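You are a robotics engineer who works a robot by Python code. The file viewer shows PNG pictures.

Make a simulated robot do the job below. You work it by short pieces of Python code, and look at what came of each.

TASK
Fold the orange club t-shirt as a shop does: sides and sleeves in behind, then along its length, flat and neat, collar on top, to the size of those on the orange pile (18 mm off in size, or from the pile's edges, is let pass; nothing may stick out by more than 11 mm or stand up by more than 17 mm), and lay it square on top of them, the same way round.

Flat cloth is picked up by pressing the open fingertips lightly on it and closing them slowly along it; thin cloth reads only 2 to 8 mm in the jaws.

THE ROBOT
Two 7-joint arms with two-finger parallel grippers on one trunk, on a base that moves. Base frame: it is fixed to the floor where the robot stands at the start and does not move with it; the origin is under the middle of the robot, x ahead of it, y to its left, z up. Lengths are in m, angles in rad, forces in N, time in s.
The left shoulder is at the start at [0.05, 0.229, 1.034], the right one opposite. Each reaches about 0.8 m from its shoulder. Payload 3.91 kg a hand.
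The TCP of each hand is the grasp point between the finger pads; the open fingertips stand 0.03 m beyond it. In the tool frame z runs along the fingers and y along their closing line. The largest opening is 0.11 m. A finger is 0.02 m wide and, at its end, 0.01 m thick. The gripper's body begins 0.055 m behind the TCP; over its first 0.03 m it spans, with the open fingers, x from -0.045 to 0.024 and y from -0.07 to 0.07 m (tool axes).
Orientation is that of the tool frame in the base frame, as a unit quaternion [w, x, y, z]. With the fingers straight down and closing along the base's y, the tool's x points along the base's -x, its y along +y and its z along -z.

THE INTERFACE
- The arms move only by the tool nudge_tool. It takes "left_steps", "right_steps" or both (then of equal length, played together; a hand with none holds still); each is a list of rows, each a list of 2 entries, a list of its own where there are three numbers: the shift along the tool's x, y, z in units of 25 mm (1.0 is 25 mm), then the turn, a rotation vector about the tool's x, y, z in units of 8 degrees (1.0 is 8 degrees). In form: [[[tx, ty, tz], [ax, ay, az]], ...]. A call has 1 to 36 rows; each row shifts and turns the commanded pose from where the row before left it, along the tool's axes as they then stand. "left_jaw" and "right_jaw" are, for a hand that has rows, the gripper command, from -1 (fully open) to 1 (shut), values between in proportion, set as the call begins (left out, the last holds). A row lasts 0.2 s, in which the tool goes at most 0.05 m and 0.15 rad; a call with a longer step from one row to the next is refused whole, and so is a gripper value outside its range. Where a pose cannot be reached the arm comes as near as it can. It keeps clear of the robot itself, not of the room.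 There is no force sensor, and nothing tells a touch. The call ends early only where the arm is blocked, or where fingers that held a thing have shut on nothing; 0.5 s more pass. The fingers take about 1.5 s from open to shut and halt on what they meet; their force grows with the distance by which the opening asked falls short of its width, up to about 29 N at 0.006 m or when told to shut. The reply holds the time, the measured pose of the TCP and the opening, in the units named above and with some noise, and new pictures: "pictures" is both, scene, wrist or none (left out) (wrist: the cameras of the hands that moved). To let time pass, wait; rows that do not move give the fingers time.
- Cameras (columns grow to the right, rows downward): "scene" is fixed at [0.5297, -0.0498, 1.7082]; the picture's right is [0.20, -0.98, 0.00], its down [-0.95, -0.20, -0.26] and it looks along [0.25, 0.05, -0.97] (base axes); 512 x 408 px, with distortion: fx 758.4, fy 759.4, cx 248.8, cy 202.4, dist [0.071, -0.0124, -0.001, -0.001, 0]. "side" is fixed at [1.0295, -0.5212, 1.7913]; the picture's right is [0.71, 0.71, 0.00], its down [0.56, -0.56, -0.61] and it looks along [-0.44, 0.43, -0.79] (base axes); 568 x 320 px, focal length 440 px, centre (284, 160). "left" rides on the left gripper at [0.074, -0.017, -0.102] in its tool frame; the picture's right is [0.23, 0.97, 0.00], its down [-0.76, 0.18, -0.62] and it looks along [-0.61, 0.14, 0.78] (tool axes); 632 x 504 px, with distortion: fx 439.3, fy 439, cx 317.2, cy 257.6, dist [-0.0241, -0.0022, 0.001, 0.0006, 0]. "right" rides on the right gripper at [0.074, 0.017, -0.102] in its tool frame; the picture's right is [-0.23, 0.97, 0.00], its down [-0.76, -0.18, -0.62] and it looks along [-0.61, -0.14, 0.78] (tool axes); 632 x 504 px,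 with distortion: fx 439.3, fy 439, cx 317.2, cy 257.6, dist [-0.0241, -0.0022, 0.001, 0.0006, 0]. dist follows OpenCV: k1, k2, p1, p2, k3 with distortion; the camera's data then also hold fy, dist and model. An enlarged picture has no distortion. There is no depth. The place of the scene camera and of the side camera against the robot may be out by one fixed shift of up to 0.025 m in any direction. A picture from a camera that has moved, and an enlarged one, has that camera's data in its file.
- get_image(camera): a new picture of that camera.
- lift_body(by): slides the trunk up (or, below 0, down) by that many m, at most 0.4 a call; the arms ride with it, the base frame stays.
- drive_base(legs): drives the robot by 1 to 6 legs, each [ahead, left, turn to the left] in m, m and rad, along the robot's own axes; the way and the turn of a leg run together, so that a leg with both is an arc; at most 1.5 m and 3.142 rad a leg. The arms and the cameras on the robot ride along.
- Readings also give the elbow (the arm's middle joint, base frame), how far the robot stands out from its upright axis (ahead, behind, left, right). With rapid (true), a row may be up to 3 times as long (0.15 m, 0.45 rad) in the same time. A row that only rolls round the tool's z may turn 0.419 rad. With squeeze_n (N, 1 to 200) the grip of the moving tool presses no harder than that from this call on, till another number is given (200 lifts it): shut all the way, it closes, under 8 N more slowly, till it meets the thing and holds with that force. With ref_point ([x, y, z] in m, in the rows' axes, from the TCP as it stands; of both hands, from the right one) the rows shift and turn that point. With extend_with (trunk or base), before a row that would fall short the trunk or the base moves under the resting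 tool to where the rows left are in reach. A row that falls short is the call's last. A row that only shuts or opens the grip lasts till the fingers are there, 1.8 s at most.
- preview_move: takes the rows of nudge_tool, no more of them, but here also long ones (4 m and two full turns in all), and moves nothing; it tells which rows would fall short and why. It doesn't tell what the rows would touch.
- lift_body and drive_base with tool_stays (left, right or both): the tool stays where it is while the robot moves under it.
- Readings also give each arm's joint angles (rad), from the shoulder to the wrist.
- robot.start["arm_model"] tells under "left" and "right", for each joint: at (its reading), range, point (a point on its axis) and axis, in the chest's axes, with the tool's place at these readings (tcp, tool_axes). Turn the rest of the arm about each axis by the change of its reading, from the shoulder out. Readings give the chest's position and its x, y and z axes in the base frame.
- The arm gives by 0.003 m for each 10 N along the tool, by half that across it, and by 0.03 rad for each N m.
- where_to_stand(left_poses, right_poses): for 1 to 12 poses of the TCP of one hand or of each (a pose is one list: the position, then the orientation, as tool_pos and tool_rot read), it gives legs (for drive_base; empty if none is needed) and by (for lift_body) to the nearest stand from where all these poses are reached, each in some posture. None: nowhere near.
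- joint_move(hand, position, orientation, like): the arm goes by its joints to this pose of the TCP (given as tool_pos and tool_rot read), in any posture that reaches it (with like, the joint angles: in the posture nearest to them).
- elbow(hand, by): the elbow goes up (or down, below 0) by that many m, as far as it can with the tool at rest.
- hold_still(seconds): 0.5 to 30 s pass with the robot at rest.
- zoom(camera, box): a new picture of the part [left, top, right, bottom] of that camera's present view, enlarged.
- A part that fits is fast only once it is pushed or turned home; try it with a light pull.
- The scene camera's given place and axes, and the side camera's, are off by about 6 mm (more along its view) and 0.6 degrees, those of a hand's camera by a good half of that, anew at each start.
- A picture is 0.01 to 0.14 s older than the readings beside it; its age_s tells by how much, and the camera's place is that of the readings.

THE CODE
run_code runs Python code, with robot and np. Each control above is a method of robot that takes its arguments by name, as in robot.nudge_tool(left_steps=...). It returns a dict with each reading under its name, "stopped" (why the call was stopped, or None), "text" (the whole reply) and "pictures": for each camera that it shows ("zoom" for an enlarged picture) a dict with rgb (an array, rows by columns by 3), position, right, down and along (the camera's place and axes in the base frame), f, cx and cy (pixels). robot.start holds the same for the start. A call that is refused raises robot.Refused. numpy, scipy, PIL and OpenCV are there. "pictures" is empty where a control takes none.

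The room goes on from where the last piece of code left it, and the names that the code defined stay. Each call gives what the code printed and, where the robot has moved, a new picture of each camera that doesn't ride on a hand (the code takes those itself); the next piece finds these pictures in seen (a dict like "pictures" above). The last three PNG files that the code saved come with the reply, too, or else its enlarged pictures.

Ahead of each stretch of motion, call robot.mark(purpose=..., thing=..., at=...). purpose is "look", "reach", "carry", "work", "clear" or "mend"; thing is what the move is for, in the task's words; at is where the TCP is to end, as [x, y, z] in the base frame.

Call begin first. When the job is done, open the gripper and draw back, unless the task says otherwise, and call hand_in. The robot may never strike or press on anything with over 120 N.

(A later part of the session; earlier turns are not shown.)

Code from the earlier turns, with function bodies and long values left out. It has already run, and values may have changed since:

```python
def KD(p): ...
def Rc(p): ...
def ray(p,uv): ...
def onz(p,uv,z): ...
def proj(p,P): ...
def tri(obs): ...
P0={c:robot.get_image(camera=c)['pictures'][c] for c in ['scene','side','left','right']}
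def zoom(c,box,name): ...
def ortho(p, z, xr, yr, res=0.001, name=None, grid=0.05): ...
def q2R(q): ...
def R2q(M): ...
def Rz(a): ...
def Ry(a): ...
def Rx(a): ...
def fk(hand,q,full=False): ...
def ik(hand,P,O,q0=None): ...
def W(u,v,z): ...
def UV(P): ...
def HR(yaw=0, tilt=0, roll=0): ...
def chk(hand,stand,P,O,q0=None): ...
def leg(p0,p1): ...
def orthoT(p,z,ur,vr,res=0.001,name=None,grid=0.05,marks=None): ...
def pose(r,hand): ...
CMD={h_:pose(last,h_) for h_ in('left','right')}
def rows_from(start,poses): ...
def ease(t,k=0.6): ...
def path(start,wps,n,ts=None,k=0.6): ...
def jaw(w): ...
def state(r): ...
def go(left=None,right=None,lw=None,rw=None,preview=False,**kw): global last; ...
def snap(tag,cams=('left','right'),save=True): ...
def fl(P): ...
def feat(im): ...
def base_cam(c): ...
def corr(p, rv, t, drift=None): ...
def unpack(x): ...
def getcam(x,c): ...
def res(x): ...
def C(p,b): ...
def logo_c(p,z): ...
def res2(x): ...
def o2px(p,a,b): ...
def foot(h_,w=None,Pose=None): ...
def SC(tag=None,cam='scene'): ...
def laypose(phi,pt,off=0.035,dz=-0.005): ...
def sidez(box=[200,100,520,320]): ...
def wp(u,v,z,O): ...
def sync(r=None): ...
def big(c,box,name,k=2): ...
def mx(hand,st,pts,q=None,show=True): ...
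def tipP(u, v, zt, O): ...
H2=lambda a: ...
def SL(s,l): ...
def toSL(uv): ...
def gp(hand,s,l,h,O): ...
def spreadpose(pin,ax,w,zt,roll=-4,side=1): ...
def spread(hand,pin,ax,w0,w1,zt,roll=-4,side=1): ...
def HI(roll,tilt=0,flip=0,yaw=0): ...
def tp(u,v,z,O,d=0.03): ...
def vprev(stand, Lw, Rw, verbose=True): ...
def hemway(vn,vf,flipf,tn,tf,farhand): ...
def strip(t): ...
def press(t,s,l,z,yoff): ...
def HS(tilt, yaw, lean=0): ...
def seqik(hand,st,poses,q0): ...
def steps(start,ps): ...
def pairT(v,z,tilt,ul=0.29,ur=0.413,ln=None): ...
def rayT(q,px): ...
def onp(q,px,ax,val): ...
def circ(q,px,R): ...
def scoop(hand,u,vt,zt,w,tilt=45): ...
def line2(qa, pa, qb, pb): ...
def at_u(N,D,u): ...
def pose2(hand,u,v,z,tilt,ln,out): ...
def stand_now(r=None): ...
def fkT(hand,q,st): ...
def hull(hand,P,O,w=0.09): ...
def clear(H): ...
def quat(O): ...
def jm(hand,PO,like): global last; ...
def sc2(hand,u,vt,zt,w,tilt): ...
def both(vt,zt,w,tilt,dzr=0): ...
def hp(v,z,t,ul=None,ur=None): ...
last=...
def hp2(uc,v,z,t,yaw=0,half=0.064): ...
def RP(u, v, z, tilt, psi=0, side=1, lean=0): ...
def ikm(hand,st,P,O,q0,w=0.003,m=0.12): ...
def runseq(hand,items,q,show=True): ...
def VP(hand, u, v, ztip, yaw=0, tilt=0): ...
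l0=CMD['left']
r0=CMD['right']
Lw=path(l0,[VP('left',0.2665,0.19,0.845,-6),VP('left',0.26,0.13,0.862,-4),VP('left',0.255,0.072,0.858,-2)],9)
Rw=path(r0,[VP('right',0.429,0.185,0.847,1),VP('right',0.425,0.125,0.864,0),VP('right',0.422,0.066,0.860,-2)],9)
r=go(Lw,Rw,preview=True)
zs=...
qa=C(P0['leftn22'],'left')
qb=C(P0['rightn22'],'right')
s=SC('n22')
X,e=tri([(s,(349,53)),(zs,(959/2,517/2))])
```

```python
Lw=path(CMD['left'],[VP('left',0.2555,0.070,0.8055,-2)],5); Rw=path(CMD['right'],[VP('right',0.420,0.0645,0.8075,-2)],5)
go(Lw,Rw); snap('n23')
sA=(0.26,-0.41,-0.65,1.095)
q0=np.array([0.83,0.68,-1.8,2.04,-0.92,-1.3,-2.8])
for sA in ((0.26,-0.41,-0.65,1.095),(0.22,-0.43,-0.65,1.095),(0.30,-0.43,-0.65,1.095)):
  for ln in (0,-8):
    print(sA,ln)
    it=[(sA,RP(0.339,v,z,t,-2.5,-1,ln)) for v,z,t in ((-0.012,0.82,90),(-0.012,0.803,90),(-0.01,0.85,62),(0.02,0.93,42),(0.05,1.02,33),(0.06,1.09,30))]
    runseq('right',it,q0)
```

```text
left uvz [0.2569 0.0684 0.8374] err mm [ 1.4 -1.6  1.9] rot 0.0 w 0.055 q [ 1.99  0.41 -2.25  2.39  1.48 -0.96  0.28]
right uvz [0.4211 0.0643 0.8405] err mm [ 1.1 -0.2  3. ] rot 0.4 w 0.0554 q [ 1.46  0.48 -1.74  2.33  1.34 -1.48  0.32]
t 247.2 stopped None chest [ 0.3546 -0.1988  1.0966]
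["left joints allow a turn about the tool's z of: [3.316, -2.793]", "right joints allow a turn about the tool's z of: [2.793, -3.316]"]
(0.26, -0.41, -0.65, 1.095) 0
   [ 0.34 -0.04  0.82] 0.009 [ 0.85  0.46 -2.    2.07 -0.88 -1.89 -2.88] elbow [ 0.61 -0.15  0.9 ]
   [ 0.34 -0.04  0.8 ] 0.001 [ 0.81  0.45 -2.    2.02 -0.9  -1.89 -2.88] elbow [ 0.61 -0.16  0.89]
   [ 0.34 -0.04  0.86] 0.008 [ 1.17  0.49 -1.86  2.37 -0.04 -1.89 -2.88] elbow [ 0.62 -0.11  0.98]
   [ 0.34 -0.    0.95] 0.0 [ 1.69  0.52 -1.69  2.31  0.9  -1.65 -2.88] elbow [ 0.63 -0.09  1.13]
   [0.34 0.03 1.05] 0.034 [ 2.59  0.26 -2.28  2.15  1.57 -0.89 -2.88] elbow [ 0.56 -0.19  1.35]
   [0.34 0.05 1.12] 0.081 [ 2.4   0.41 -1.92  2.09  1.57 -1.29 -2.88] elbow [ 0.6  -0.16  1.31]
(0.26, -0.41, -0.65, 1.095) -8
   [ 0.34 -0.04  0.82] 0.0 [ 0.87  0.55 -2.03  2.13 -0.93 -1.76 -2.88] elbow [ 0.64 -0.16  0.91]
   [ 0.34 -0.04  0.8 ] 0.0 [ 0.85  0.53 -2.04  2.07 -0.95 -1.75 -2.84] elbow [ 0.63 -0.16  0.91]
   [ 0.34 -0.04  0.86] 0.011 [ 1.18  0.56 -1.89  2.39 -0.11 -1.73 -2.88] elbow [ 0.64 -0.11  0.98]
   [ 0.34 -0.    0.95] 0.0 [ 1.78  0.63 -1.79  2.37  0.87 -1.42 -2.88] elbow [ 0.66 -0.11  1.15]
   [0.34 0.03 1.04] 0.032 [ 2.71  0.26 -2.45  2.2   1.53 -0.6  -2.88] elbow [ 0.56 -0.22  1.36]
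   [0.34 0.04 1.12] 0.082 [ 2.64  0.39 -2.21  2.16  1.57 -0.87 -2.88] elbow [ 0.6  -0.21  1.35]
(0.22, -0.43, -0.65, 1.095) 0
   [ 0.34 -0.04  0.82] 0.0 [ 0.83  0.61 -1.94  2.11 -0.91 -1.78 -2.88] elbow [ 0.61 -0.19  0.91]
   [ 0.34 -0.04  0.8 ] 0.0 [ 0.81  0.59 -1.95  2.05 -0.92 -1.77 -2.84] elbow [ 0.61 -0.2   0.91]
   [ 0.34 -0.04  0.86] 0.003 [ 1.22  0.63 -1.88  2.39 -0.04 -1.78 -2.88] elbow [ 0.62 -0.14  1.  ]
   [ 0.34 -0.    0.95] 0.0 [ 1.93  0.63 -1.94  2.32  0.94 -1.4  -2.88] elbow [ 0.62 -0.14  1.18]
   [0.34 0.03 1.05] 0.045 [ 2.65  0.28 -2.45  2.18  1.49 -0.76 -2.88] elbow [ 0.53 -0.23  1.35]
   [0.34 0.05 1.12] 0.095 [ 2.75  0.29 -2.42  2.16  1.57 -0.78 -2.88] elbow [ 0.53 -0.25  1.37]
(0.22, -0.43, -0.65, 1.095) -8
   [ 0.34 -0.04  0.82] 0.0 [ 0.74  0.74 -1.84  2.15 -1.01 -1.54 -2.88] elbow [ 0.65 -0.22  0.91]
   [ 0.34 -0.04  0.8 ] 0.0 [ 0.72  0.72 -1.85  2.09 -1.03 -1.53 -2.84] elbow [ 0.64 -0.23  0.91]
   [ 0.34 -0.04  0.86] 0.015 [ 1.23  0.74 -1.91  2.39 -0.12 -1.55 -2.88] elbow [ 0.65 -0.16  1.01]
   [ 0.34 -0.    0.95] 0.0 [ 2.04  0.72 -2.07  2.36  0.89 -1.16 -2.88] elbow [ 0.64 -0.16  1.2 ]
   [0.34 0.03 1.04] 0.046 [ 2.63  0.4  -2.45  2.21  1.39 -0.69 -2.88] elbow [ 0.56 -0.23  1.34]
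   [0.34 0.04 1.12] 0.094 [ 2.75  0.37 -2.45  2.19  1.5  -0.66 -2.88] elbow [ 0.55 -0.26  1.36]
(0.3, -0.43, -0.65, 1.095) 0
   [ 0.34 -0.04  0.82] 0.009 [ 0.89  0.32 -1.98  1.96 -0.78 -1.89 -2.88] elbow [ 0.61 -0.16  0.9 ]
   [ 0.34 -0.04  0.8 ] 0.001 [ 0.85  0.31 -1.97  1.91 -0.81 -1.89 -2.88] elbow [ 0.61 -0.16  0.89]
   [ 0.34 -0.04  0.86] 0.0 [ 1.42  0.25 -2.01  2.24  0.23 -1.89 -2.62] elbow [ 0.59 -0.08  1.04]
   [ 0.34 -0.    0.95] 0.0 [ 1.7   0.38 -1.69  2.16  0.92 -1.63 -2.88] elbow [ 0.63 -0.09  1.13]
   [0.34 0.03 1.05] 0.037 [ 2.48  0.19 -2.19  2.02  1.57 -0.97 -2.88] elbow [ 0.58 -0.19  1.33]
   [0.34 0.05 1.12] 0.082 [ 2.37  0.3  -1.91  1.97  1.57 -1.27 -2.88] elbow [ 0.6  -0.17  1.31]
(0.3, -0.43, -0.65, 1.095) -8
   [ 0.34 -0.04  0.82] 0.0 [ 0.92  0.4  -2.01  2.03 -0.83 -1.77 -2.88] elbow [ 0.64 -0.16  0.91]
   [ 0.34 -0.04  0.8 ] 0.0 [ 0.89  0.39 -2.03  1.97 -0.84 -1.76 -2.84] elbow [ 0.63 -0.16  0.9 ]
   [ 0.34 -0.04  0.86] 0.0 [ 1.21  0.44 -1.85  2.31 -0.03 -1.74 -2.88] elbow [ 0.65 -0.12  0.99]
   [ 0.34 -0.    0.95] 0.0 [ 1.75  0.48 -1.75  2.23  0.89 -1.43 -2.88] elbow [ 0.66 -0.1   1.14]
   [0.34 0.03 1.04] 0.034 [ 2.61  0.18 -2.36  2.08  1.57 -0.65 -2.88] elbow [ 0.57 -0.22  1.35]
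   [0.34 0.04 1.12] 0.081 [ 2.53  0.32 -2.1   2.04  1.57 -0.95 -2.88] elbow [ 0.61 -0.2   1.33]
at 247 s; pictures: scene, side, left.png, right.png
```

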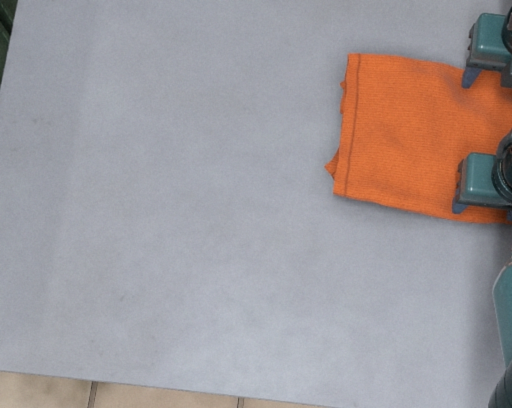

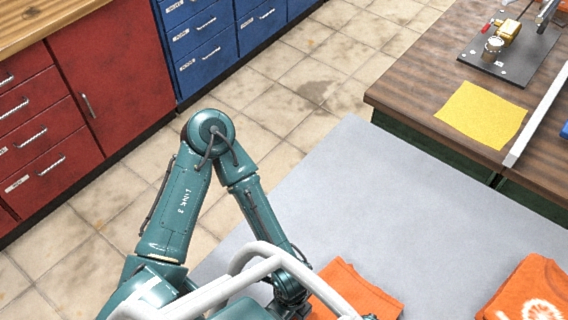

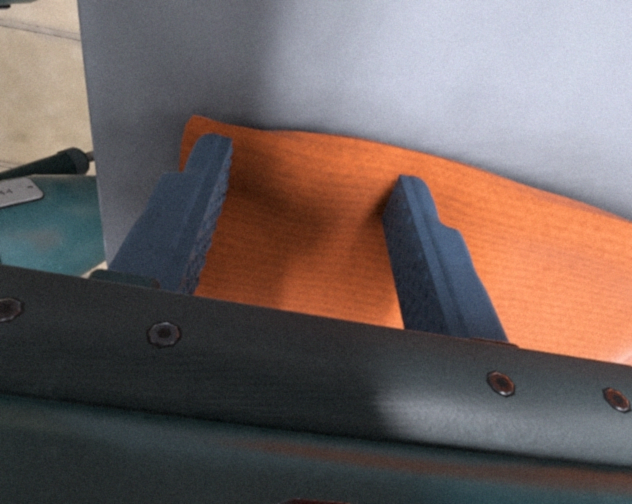

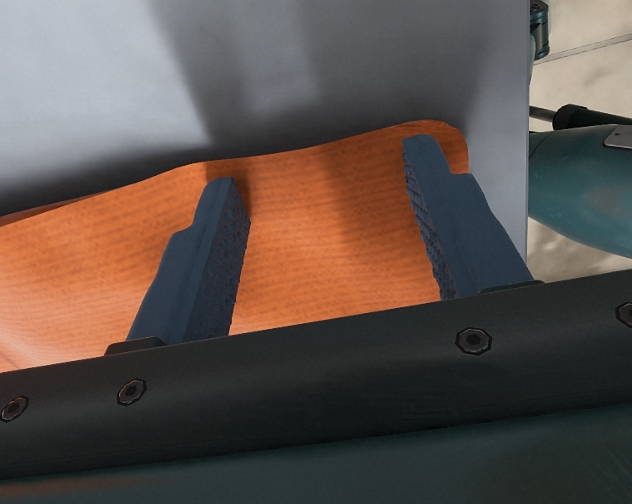

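```python
import itertools
res=[]
for bu,bv,zc,ln in itertools.product((0.22,0.28,0.34),(-0.44,-0.38),(1.095,1.18,1.26),(0,-8)):
    st=(bu,bv,-0.65,zc)
    q0=np.array([0.83,0.68,-1.8,2.04,-0.92,-1.3,-2.7])
    it=[(st,RP(0.339,v,z,t,-2.5,-1,ln)) for v,z,t in ((-0.012,0.803,88),(-0.01,0.85,62),(0.01,0.93,42),(0.02,1.02,30),(0.02,1.06,27))]
    q,e=runseq('right',it,q0,False); res.append((round(e,3),bu,bv,zc,ln))
print('pick in',sorted(res)[:12])
res=[]
for bu,zc,ln in itertools.product((0.40,0.48,0.56),(1.0,1.095,1.18),(0,8,-8)):
    st=(bu,-0.19,-0.65,zc); q0=np.array([1.6,0.4,-1.2,1.3,1.7,-1.7,2.6])
    it=[(st,RP(0.673+(v-0.291)*0.158,v,z,t,-9,-1,ln)) for v,z,t in ((0.3,1.12,0),(0.51,1.10,28),(0.45,1.02,35),(0.38,0.94,52),(0.33,0.878,75))]
    q,e=runseq('right',it,q0,False); el=UV(fkT('right',q,st)[2][3]).round(2); res.append((round(e,3),bu,zc,ln,el.tolist()))
for x in sorted(res)[:16]: print('lay in',x)
```

```text
pick in [(0.0, 0.22, -0.38, 1.26, -8), (0.0, 0.22, -0.38, 1.26, 0), (0.0, 0.28, -0.44, 1.26, -8), (0.0, 0.28, -0.38, 1.26, -8), (0.0, 0.28, -0.38, 1.26, 0), (0.0, 0.34, -0.44, 1.26, -8), (0.0, 0.34, -0.38, 1.26, -8), (0.0, 0.34, -0.38, 1.26, 0), (0.001, 0.34, -0.44, 1.26, 0), (0.001, 0.34, -0.38, 1.18, -8), (0.002, 0.28, -0.44, 1.26, 0), (0.009, 0.22, -0.44, 1.26, 0)]
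lay in (0.0, 0.4, 1.095, -8, [0.89, -0.1, 0.93])
lay in (0.0, 0.4, 1.095, 0, [0.87, -0.08, 0.91])
lay in (0.0, 0.4, 1.095, 8, [0.86, -0.05, 0.9])
lay in (0.0, 0.4, 1.18, -8, [0.84, -0.13, 0.96])
lay in (0.0, 0.4, 1.18, 0, [0.83, -0.12, 0.94])
lay in (0.0, 0.4, 1.18, 8, [0.81, -0.1, 0.93])
lay in (0.0, 0.48, 1.095, -8, [0.93, -0.04, 0.9])
lay in (0.0, 0.48, 1.095, 0, [0.91, -0.02, 0.89])
lay in (0.0, 0.48, 1.095, 8, [0.89, 0.0, 0.89])
lay in (0.0, 0.48, 1.18, -8, [0.89, -0.09, 0.93])
lay in (0.0, 0.48, 1.18, 0, [0.87, -0.08, 0.92])
lay in (0.0, 0.48, 1.18, 8, [0.85, -0.06, 0.91])
lay in (0.0, 0.56, 1.095, -8, [0.95, 0.01, 0.88])
lay in (0.0, 0.56, 1.095, 0, [0.93, 0.03, 0.88])
lay in (0.0, 0.56, 1.095, 8, [0.9, 0.05, 0.87])
lay in (0.0, 0.56, 1.18, -8, [0.92, -0.05, 0.91])
at 247 s; pictures: none, as the robot has not moved
```

```python
du,dv=0.07,0.212
def LP(u,v,ztip,yaw=-2.5,tilt=0): return tp(u,v,ztip,HR(yaw,tilt))
l0=CMD['left']; r0=CMD['right']
Lw=path(l0,[VP('left',0.2555,0.075,0.85,-2),VP('left',0.30,0.20,0.885,40),LP(0.342+du,0.115+dv,0.875)],17,ts=[0.14,0.55,1])
Rw=path(r0,[VP('right',0.420,0.07,0.852,-2),RP(0.425,0.14,0.895,32,-2.5,1),RP(0.339+du,-0.02+dv,0.905,72,-2.5,1)],17,ts=[0.14,0.55,1])
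print(steps(l0,Lw),steps(r0,Rw))
go(Lw,Rw,preview=True)
st=stand_now()
runseq('left',[(st,x) for x in Lw[::4]],np.array(last['left_joint angles'])); runseq('right',[(st,x) for x in Rw[::4]],np.array(last['right_joint angles']));
```

```text
(np.float64(0.0324), 0.143) (np.float64(0.0146), 0.119)
every row is in reach
   [0.26 0.07 0.85] 0.001 [ 2.01  0.43 -2.24  2.39  1.52 -0.97  0.25] elbow [0.01 0.12 1.21]
   [0.26 0.09 0.89] 0.0 [ 2.11  0.49 -2.14  2.35  1.73 -1.04  0.26] elbow [-0.    0.1   1.23]
   [0.3  0.2  0.91] 0.0 [ 2.07  0.36 -2.1   1.92  1.93 -1.12  0.46] elbow [0.04 0.12 1.23]
   [0.36 0.28 0.91] 0.0 [ 1.97  0.11 -2.1   1.44  2.06 -1.19  0.77] elbow [0.11 0.14 1.21]
   [0.41 0.33 0.9 ] 0.0 [ 1.86 -0.11 -2.11  1.01  2.13 -1.27  0.93] elbow [0.18 0.15 1.17]
   [0.42 0.07 0.85] 0.0 [ 1.47  0.48 -1.72  2.33  1.37 -1.49  0.32] elbow [0.71 0.13 1.07]
   [0.42 0.08 0.9 ] 0.0 [ 1.59  0.47 -1.64  2.38  1.42 -1.57  0.37] elbow [0.71 0.13 1.1 ]
   [0.42 0.12 0.92] 0.016 [ 1.71  0.38 -1.73  2.39  1.12 -1.67  0.48] elbow [0.68 0.14 1.13]
   [0.42 0.15 0.92] 0.021 [ 1.73  0.17 -2.01  2.39  0.66 -1.88  0.74] elbow [0.62 0.15 1.14]
   [0.41 0.16 0.91] 0.001 [ 1.97 -0.16 -2.34  2.39  0.65 -1.89  1.2 ] elbow [0.52 0.13 1.2 ]
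at 247 s; pictures: scene, side
```

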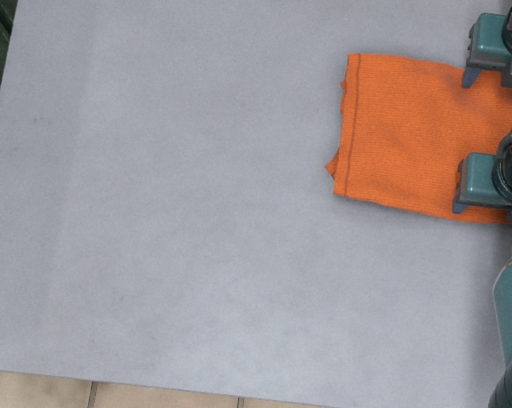

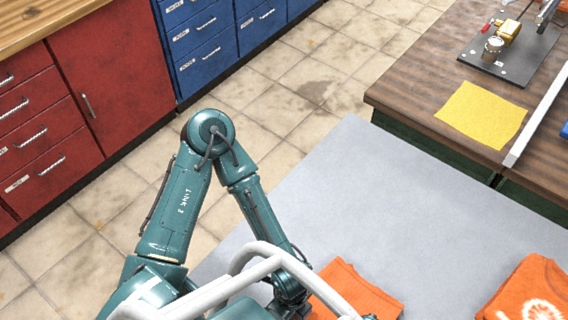

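```python
du,dv=0.07,0.226
Lw=path(l0,[VP('left',0.2555,0.075,0.85,-2),VP('left',0.28,0.20,0.885,40),LP(0.33,0.32,0.89)],17,ts=[0.14,0.55,1])
Rw=path(r0,[VP('right',0.420,0.07,0.852,-2),RP(0.425,0.16,0.885,22,-2.5,1),RP(0.425,0.25,0.885,55,-2.5,1)],17,ts=[0.14,0.55,1])
print(steps(l0,Lw),steps(r0,Rw))
q,e=runseq('right',[(st,x) for x in Rw[::4]],np.array(last['right_joint angles']))
r=go(Lw,Rw,preview=True)
if 'every row' in r['text'] and e<0.003:
    robot.mark(purpose='reach',thing='folded end of the orange club t-shirt',at=[float(x) for x in RP(0.339,-0.009,0.83,90,-2.5,1)[0]])
    r=go(Lw,Rw)
    snap('n24')
    r=robot.drive_base(legs=[[-dv,du,0]]); last=r; sync(); state(r)
    snap('n25'); p=SC('n25'); orthoT(p,0.815,(0.1,0.62),(0.0,0.45),0.0008,'o.png')
```

```text
(np.float64(0.0309), 0.143) (np.float64(0.0188), 0.096)
   [0.42 0.06 0.85] 0.0 [ 1.47  0.48 -1.72  2.33  1.38 -1.49  0.32] elbow [0.71 0.13 1.07]
   [0.42 0.08 0.89] 0.0 [ 1.58  0.48 -1.63  2.35  1.45 -1.55  0.33] elbow [0.71 0.13 1.1 ]
   [0.42 0.15 0.91] 0.0 [ 1.66  0.49 -1.68  2.32  1.22 -1.58  0.3 ] elbow [0.72 0.13 1.12]
   [0.42 0.2  0.91] 0.0 [ 1.66  0.45 -1.83  2.32  0.79 -1.63  0.39] elbow [0.71 0.13 1.12]
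   [0.42 0.23 0.9 ] 0.0 [ 1.63  0.41 -1.96  2.28  0.49 -1.67  0.46] elbow [0.69 0.14 1.11]
every row is in reach
left uvz [0.3312 0.3184 0.9195] err mm [ 1.2 -1.6 -0.5] rot 0.3 w 0.0551 q [ 1.98  0.12 -2.17  1.31  2.15 -1.2   0.91]
right uvz [0.425  0.2247 0.9018] err mm [ 1.1 -0.8 -0.4] rot 0.4 w 0.0554 q [ 1.63  0.41 -1.96  2.29  0.5  -1.68  0.46]
t 251.0 stopped None chest [ 0.3545 -0.1986  1.0952]
["left joints allow a turn about the tool's z of: [4.014, -2.269]", "right joints allow a turn about the tool's z of: [4.014, -4.189]"]
left uvz [0.2568 0.0968 0.9205] err mm [0. 0. 0.] rot 0.0 w 0.0551 q [ 1.98  0.12 -2.17  1.31  2.15 -1.2   0.91]
right uvz [0.3514 0.0031 0.9021] err mm [0. 0. 0.] rot 0.0 w 0.0554 q [ 1.63  0.41 -1.96  2.29  0.5  -1.68  0.46]
t 252.9 stopped None chest [ 0.2816 -0.4208  1.0951]
at 253 s; pictures: scene, side, left.png, right.png, o.png
```

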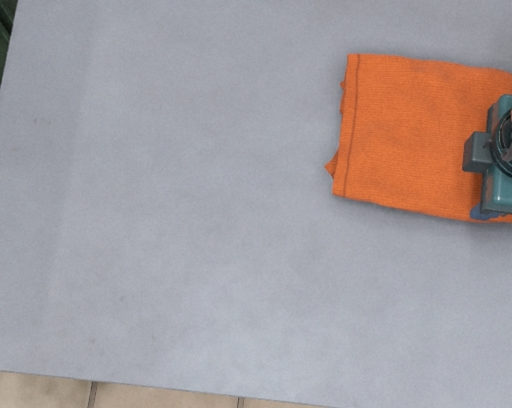

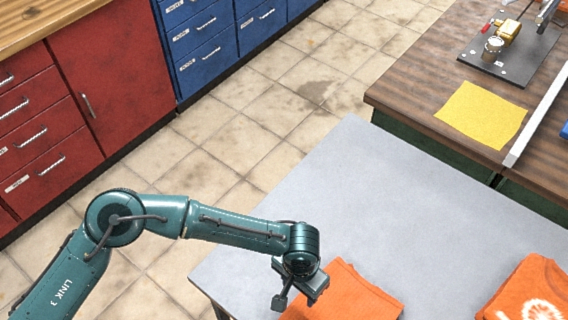

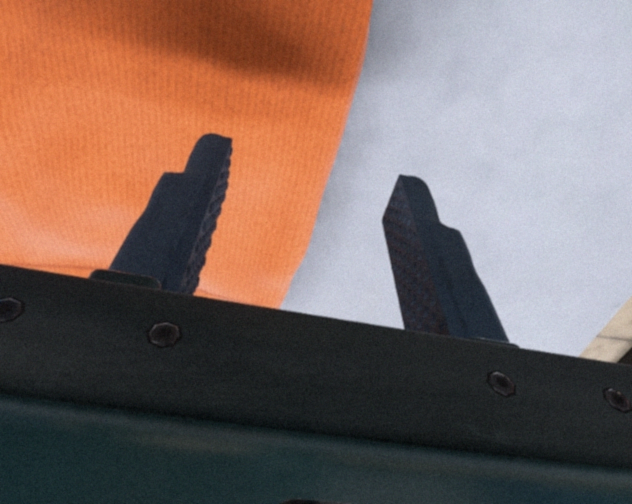

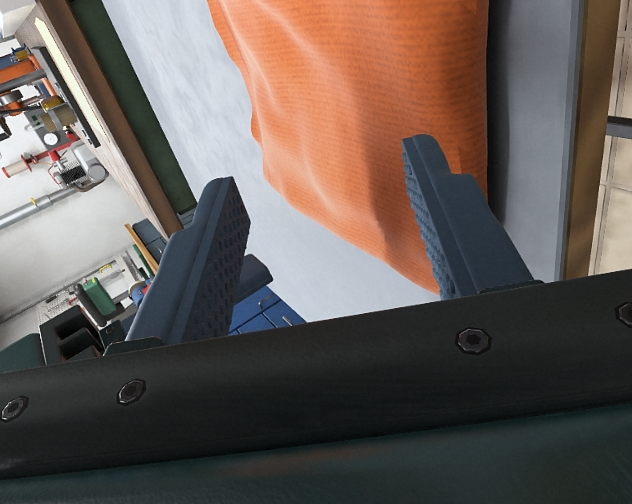

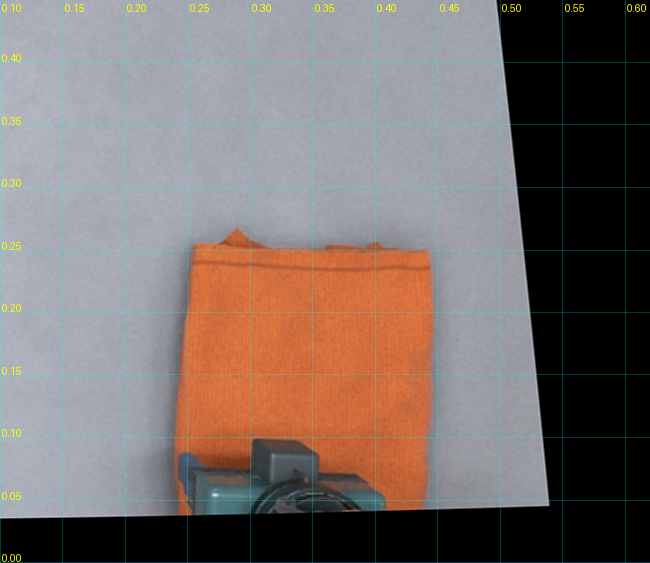

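```python
qb=C(P0['rightn25'],'right')
for px in [(583,0),(561,278)]: print('edge',onp(qb,px,2,0.800).round(4))
for px in [(489,0),(487,190)]: print('fold',onp(qb,px,2,0.808).round(4),onp(qb,px,2,0.815).round(4))
l0=CMD['left']; r0=CMD['right']
WO=0.055
Rw=path(r0,[RP(0.344,-0.02,0.865,75,-2.5,1),RP(0.338,-0.013,0.798+WO/2,90,-2.5,1)],10,ts=[0.55,1])
Lw=path(l0,[LP(0.31,0.11,0.875),LP(0.3425,0.115,0.845)],10,ts=[0.6,1])
print(steps(l0,Lw),steps(r0,Rw))
st=stand_now(); q,e=runseq('right',[(st,x) for x in Rw[1::2]],np.array(last['right_joint angles']))
r=go(Lw,Rw,preview=True)
```

```text
edge [ 0.3849 -0.0091  0.8   ]
edge [ 0.2714 -0.0095  0.8   ]
fold [0.3883 0.0189 0.808 ] [0.3899 0.0134 0.815 ]
fold [0.3117 0.0229 0.808 ] [0.3171 0.0171 0.815 ]
(np.float64(0.0128), 0.001) (np.float64(0.0143), 0.085)
   [ 0.35 -0.02  0.9 ] 0.0 [ 1.6   0.35 -2.02  2.34  0.38 -1.8   0.54] elbow [ 0.6  -0.08  1.09]
   [ 0.34 -0.04  0.89] 0.0 [ 1.79  0.04 -2.33  2.35  0.45 -1.89  0.99] elbow [ 0.51 -0.07  1.15]
   [ 0.34 -0.05  0.87] 0.027 [ 1.88 -0.23 -2.45  2.28  0.6  -1.89  1.25] elbow [ 0.43 -0.08  1.17]
   [ 0.34 -0.05  0.84] 0.065 [ 1.85 -0.28 -2.45  2.18  0.61 -1.89  1.23] elbow [ 0.42 -0.09  1.16]
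   [ 0.34 -0.04  0.83] 0.0 [ 0.82  0.39 -1.92  2.04 -0.87 -1.89  0.17] elbow [ 0.61 -0.16  0.89]
every row is in reach
at 253 s; pictures: scene, side
```

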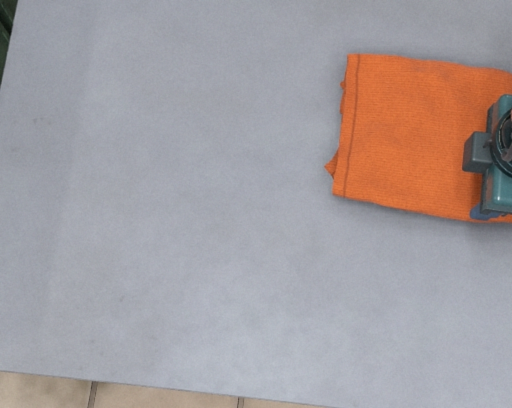

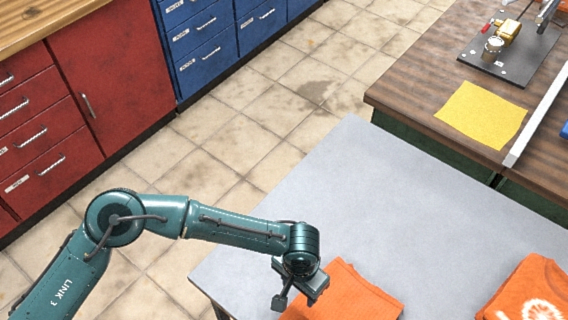

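```python
LR=-8
Rw=path(r0,[RP(0.344,-0.015,0.865,75,-2.5,1,LR*0.8),RP(0.338,-0.0135,0.798+WO/2,90,-2.5,1,LR)],10,ts=[0.55,1])
q=np.array(last['right_joint angles'])
for x in Rw:
    q,e=ikm('right',st,*x,q,m=0.03); print(round(e,3),q.round(2))
print(UV(Rw[-1][0]),UV(Rw[-1][0]+Rw[-1][1][:,2]*0.03))
r=go(Lw,Rw,preview=True)
if 'every row' in r['text'] and e<0.002:
    go(Lw,Rw,lw=0.10); snap('n26')
```

```text
0.0 [ 1.62  0.4  -1.98  2.31  0.44 -1.71  0.49]
0.0 [ 1.61  0.38 -2.02  2.34  0.36 -1.76  0.53]
0.0 [ 1.58  0.34 -2.09  2.37  0.24 -1.83  0.58]
0.0 [ 1.55  0.3  -2.17  2.38  0.11 -1.9   0.62]
0.0 [ 1.52  0.26 -2.26  2.36 -0.02 -1.96  0.66]
0.0 [ 1.37  0.31 -2.24  2.32 -0.25 -1.98  0.53]
0.0 [ 1.28  0.33 -2.24  2.25 -0.41 -1.98  0.47]
0.0 [ 1.22  0.33 -2.26  2.19 -0.53 -1.98  0.46]
0.0 [ 1.18  0.32 -2.27  2.13 -0.6  -1.98  0.46]
0.0 [ 1.15  0.31 -2.29  2.09 -0.65 -1.98  0.46]
[ 0.34087537 -0.04336189  0.8255    ] [ 0.338  -0.0135  0.8255]
every row is in reach
left uvz [0.3426 0.1145 0.8745] err mm [ 0.1 -0.5 -0.5] rot 0.3 w 0.1004 q [ 1.77 -0.15 -2.11  0.92  2.1  -1.26  0.9 ]
right uvz [ 0.3414 -0.0428  0.8259] err mm [0.5 0.5 0.4] rot 0.3 w 0.0554 q [ 1.18  0.3  -2.31  2.09 -0.62 -1.99  0.49]
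t 255.9 stopped None chest [ 0.2816 -0.4211  1.0952]
["left joints allow a turn about the tool's z of: [3.84, -2.269]", "right joints allow a turn about the tool's z of: [2.967, -3.491]"]
at 256 s; pictures: scene, side, left.png, right.png
```

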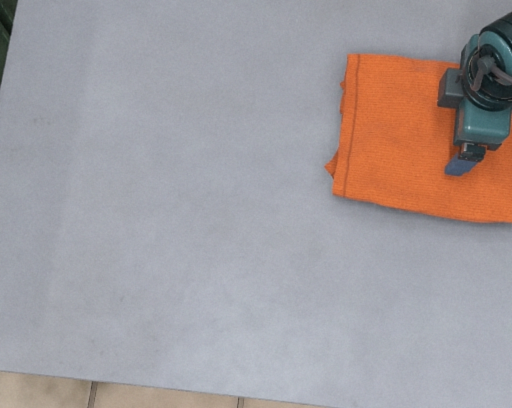

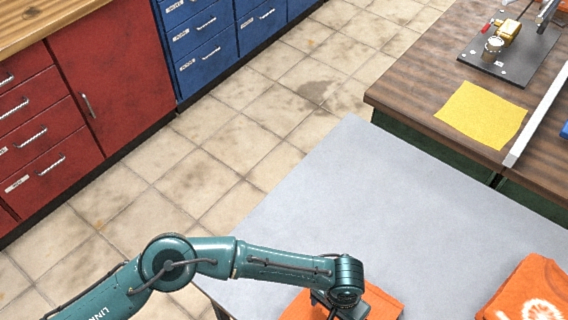

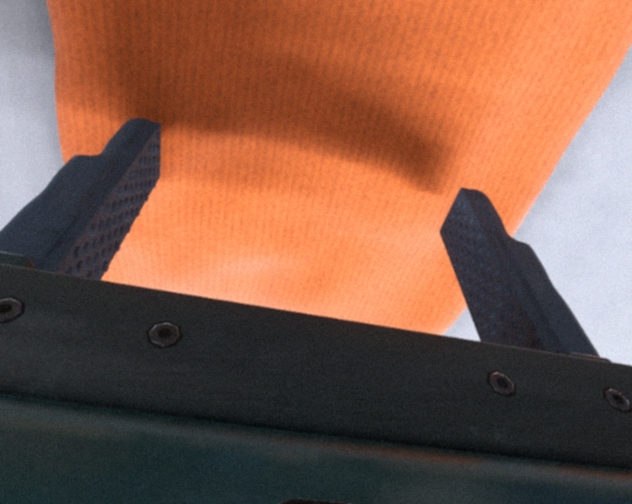

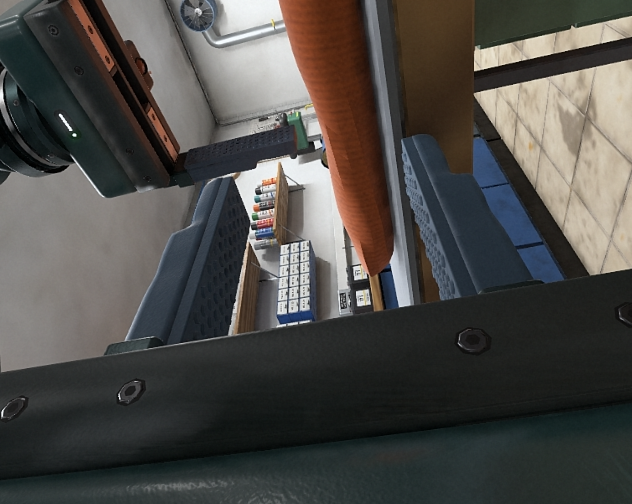

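```python
robot.mark(purpose='work',thing='orange club t-shirt (slide its fold into the right jaws)',at=[float(x) for x in LP(0.3415,0.05,0.806)[0]])
go(path(CMD['left'],[LP(0.3425,0.115,0.805)],4))
e=(pose(last,'left')[0]-CMD['left'][0])[2]
print(e)
if 0.0008<e<0.006:
    go(path(CMD['left'],[LP(0.3415,0.05,0.805)],8)); snap('n27')
```

```text
left uvz [0.3425 0.1147 0.8369] err mm [ 0.  -0.3  1.9] rot 0.3 w 0.1004 q [ 1.69 -0.16 -2.13  0.89  2.05 -1.22  0.9 ]
right uvz [ 0.3415 -0.043   0.8261] err mm [0.6 0.3 0.6] rot 0.3 w 0.0554 q [ 1.18  0.3  -2.31  2.09 -0.62 -1.99  0.49]
t 257.2 stopped None chest [ 0.2819 -0.4215  1.0954]
["left joints allow a turn about the tool's z of: [3.84, -2.269]"]
0.0018999999999999018
left uvz [0.3419 0.051  0.8374] err mm [0.4 1.  2.4] rot 0.5 w 0.1004 q [ 1.79 -0.07 -2.13  1.28  1.98 -1.1   1.15]
right uvz [ 0.3414 -0.043   0.826 ] err mm [0.5 0.3 0.5] rot 0.3 w 0.0554 q [ 1.18  0.3  -2.31  2.09 -0.62 -1.99  0.49]
t 259.4 stopped None chest [ 0.2819 -0.4214  1.0953]
["left joints allow a turn about the tool's z of: [4.189, -2.094]"]
at 260 s; pictures: scene, side, left.png, right.png
```

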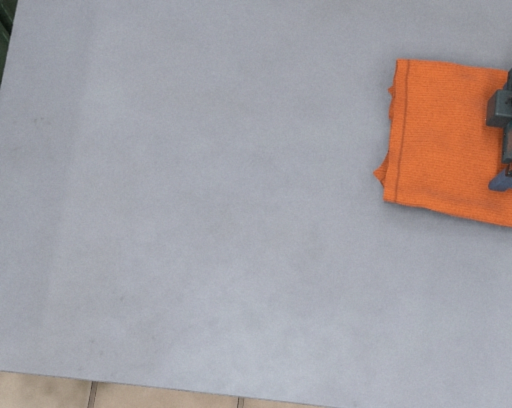

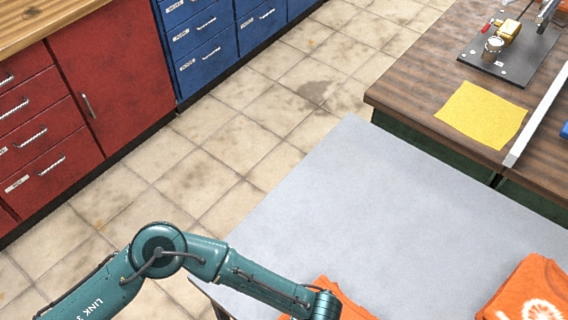

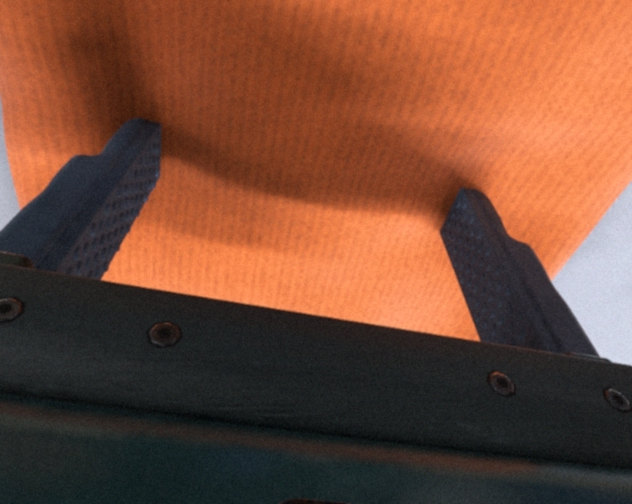

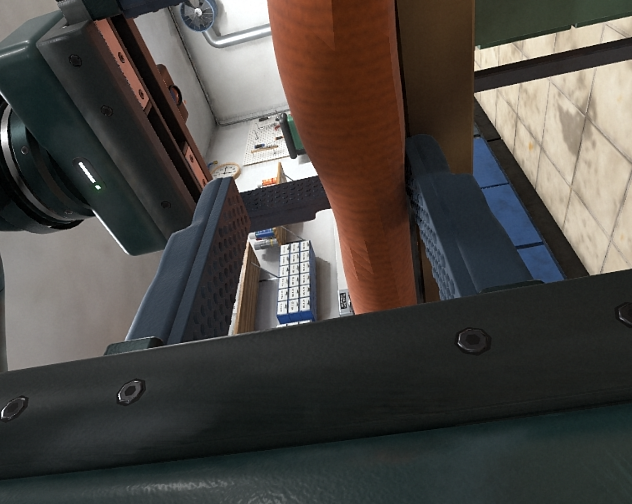

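```python
robot.mark(purpose='reach',thing='folded end of the orange club t-shirt',at=[float(x) for x in RP(0.338,-0.0135,0.806,90,-2.5,1,LR)[0]])
ws=[0.036,0.022,0.012,0.011,0.011]
Rw=[RP(0.338,-0.0135,0.80+w/2,90,-2.5,1,LR) for w in ws]
go(None,Rw,rw=0.0); snap('n28')
```

```text
left uvz [0.3419 0.051  0.8374] err mm [0.4 1.  2.4] rot 0.5 w 0.1004 q [ 1.79 -0.07 -2.13  1.28  1.98 -1.11  1.15]
right uvz [ 0.341  -0.0426  0.806 ] err mm [0.1 0.8 0.5] rot 0.1 w 0.0052 q [ 1.06  0.35 -2.23  2.03 -0.73 -1.91  0.43]
t 260.7 stopped None chest [ 0.2816 -0.4213  1.0946]
["right joints allow a turn about the tool's z of: [2.967, -3.491]"]
at 261 s; pictures: scene, side, left.png, right.png
```

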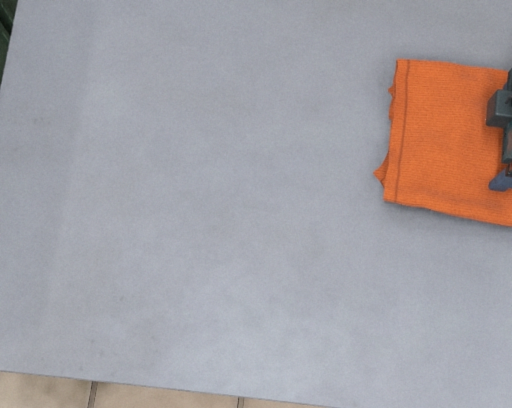

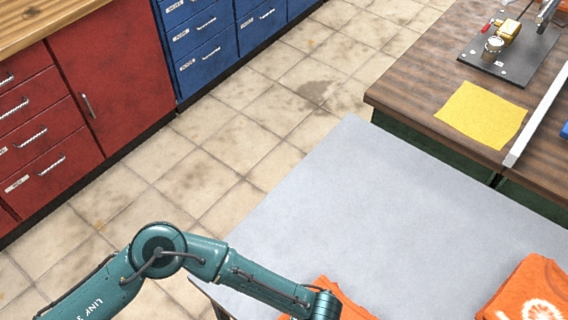

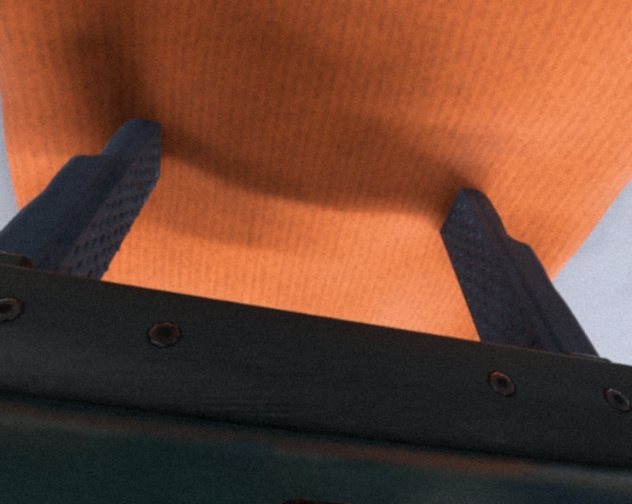

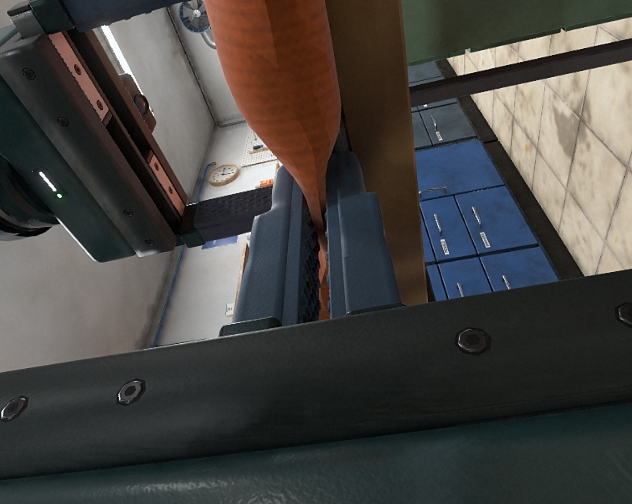

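```python
l0=CMD['left']; r0=CMD['right']
Lv=tp(0.14,0.08,0.99,HS(0,270,45))
Lw=path(l0,[LP(0.341,0.055,0.85),tp(0.25,0.09,0.92,Rz(-40)@HR(0,0,0)@Rx(0)),Lv],22,ts=[0.12,0.48,1],k=0.4)
Rp=path(r0,[RP(0.338,-0.012,0.83,66,-2.5,1,LR),RP(0.339,0.003,0.87,47,-2.5,1,LR),RP(0.34,0.022,0.915,32,-2.5,1,LR)],12,ts=[0.38,0.72,1],k=0.4)
Rw=[r0]*10+Rp
print(steps(l0,Lw),steps(r0,Rw))
st=stand_now(); runseq('left',[(st,x) for x in Lw[3::6]],np.array(last['left_joint angles']))
r=go(Lw,Rw,preview=True)
```

```text
(np.float64(0.021), 0.124) (np.float64(0.0169), 0.106)
   [0.34 0.06 0.89] 0.0 [ 1.87 -0.05 -2.07  1.28  2.03 -1.2   1.09] elbow [ 0.09 -0.07  1.18]
   [0.26 0.09 0.94] 0.0 [ 1.93  0.18 -1.99  1.34  2.01 -1.34  0.4 ] elbow [ 0.02 -0.08  1.2 ]
   [0.18 0.09 0.99] 0.0 [ 1.88  0.69 -1.79  1.61  2.02 -1.14 -0.31] elbow [-0.13 -0.13  1.17]
   [0.12 0.08 1.01] 0.0 [ 1.69  0.93 -1.58  1.58  2.29 -1.19 -1.01] elbow [-0.18 -0.17  1.12]
every row is in reach
at 261 s; pictures: scene, side
```

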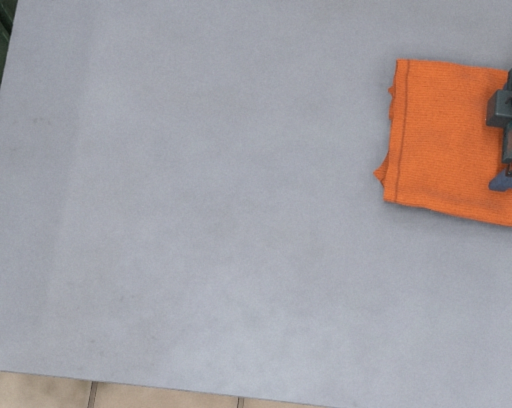

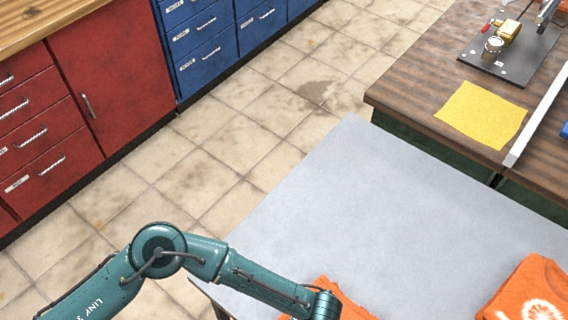

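```python
robot.mark(purpose='carry',thing='orange club t-shirt',at=[float(x) for x in RP(0.678,0.32,0.878,75,-9,-1,8)[0]])
go(Lw,Rw); snap('n29')
```

```text
left uvz [0.1183 0.0794 1.0112] err mm [-0.5 -0.6 -0. ] rot 0.1 w 0.1004 q [ 1.69  0.94 -1.58  1.59  2.29 -1.19 -1.01]
right uvz [0.3439 0.0073 0.9408] err mm [0.4 1.2 0.6] rot 0.2 w 0.0048 q [ 1.34  0.55 -1.32  2.19  0.92 -1.65 -0.06]
t 265.8 stopped None chest [ 0.2818 -0.4209  1.0954]
["left joints allow a turn about the tool's z of: [2.094, -4.363]", "right joints allow a turn about the tool's z of: [3.491, -3.491]"]
at 267 s; pictures: scene, side, left.png, right.png
```

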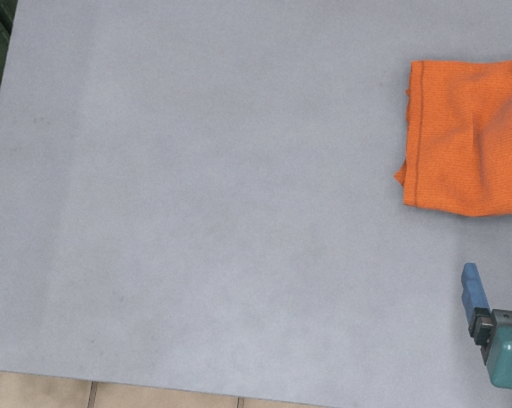

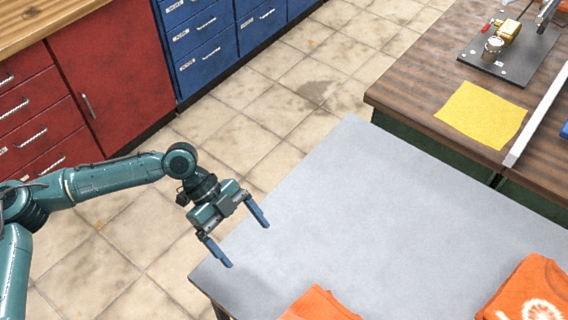

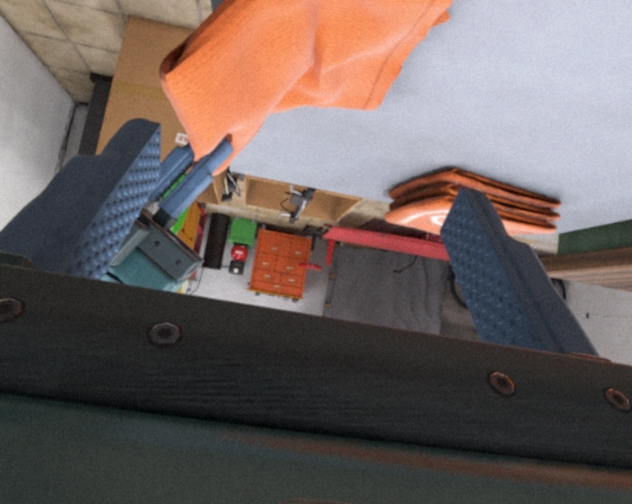

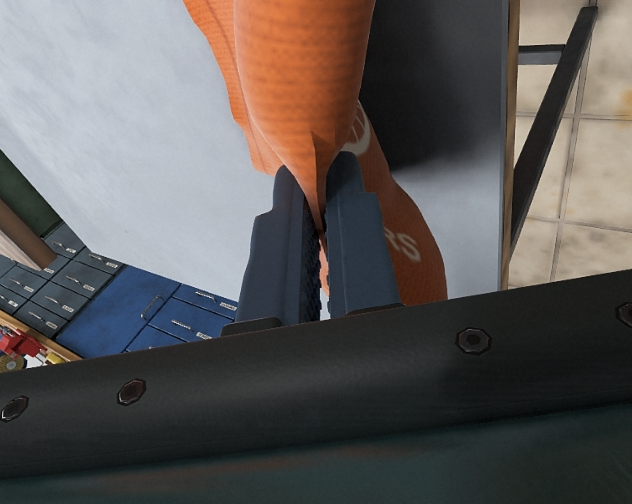

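```python
r0=CMD['right']
Rw=path(r0,[RP(0.341,0.05,0.97,16,-2.5,1,LR),RP(0.342,0.085,1.02,4,-2.5,1,LR),RP(0.342,0.095,1.065,0,-2.5,1,LR)],12,ts=[0.38,0.74,1],k=0.4)
print(steps(r0,Rw))
r=go(None,Rw,preview=True)
if 'every row' in r['text']:
    go(None,Rw); snap('n30')
```

```text
(np.float64(0.0192), 0.069)
every row is in reach
left uvz [0.1186 0.0793 1.0111] err mm [-0.2 -0.7 -0.1] rot 0.1 w 0.1004 q [ 1.69  0.94 -1.59  1.59  2.29 -1.19 -1.01]
right uvz [0.3466 0.095  1.0958] err mm [0.5 0.2 1.1] rot 0.3 w 0.0047 q [ 1.8   0.31 -1.31  1.23  1.76 -1.83 -0.55]
t 274.3 stopped None chest [ 0.2817 -0.4209  1.0961]
["right joints allow a turn about the tool's z of: [3.665, -2.443]"]
at 276 s; pictures: scene, side, left.png, right.png
```

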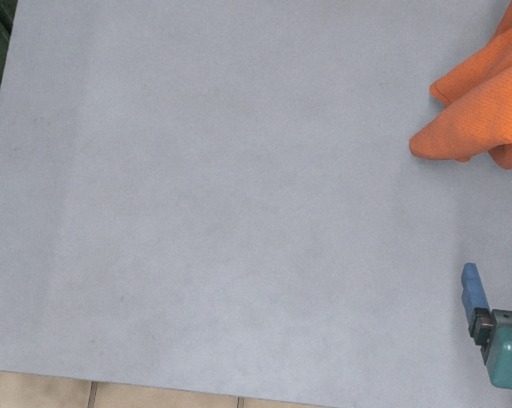

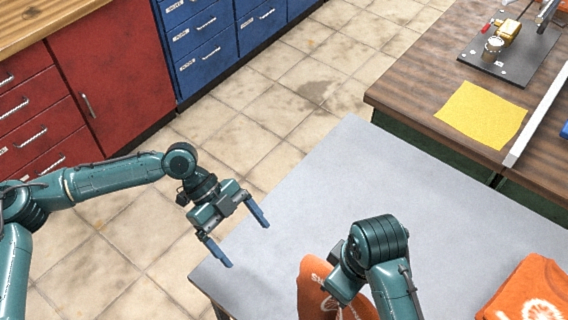

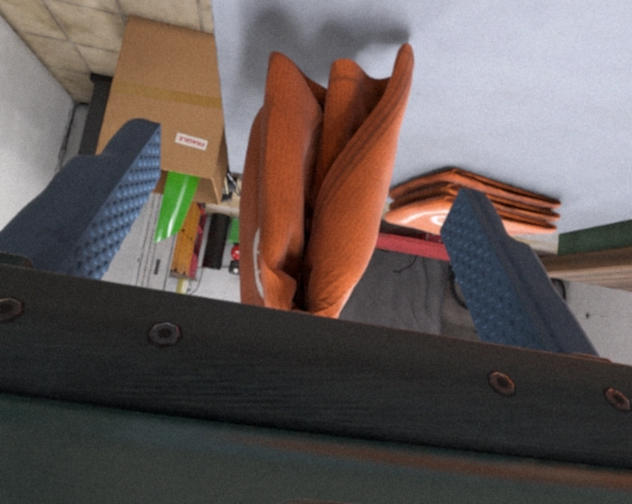

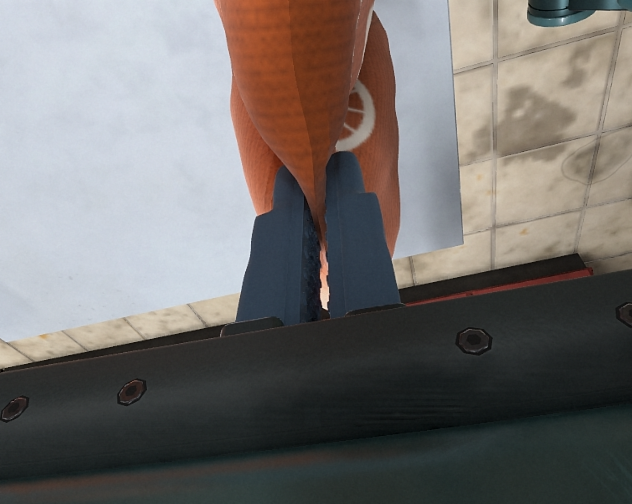

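```python
z1=big('scene',[380,0,512,200],'z1.png',k=2); z2=big('left',[200,20,460,330],'z2.png',k=2); z3=big('side',[270,200,440,320],'z3.png',k=2)
```

```text
at 276 s; pictures: z1.png, z2.png, z3.png
```

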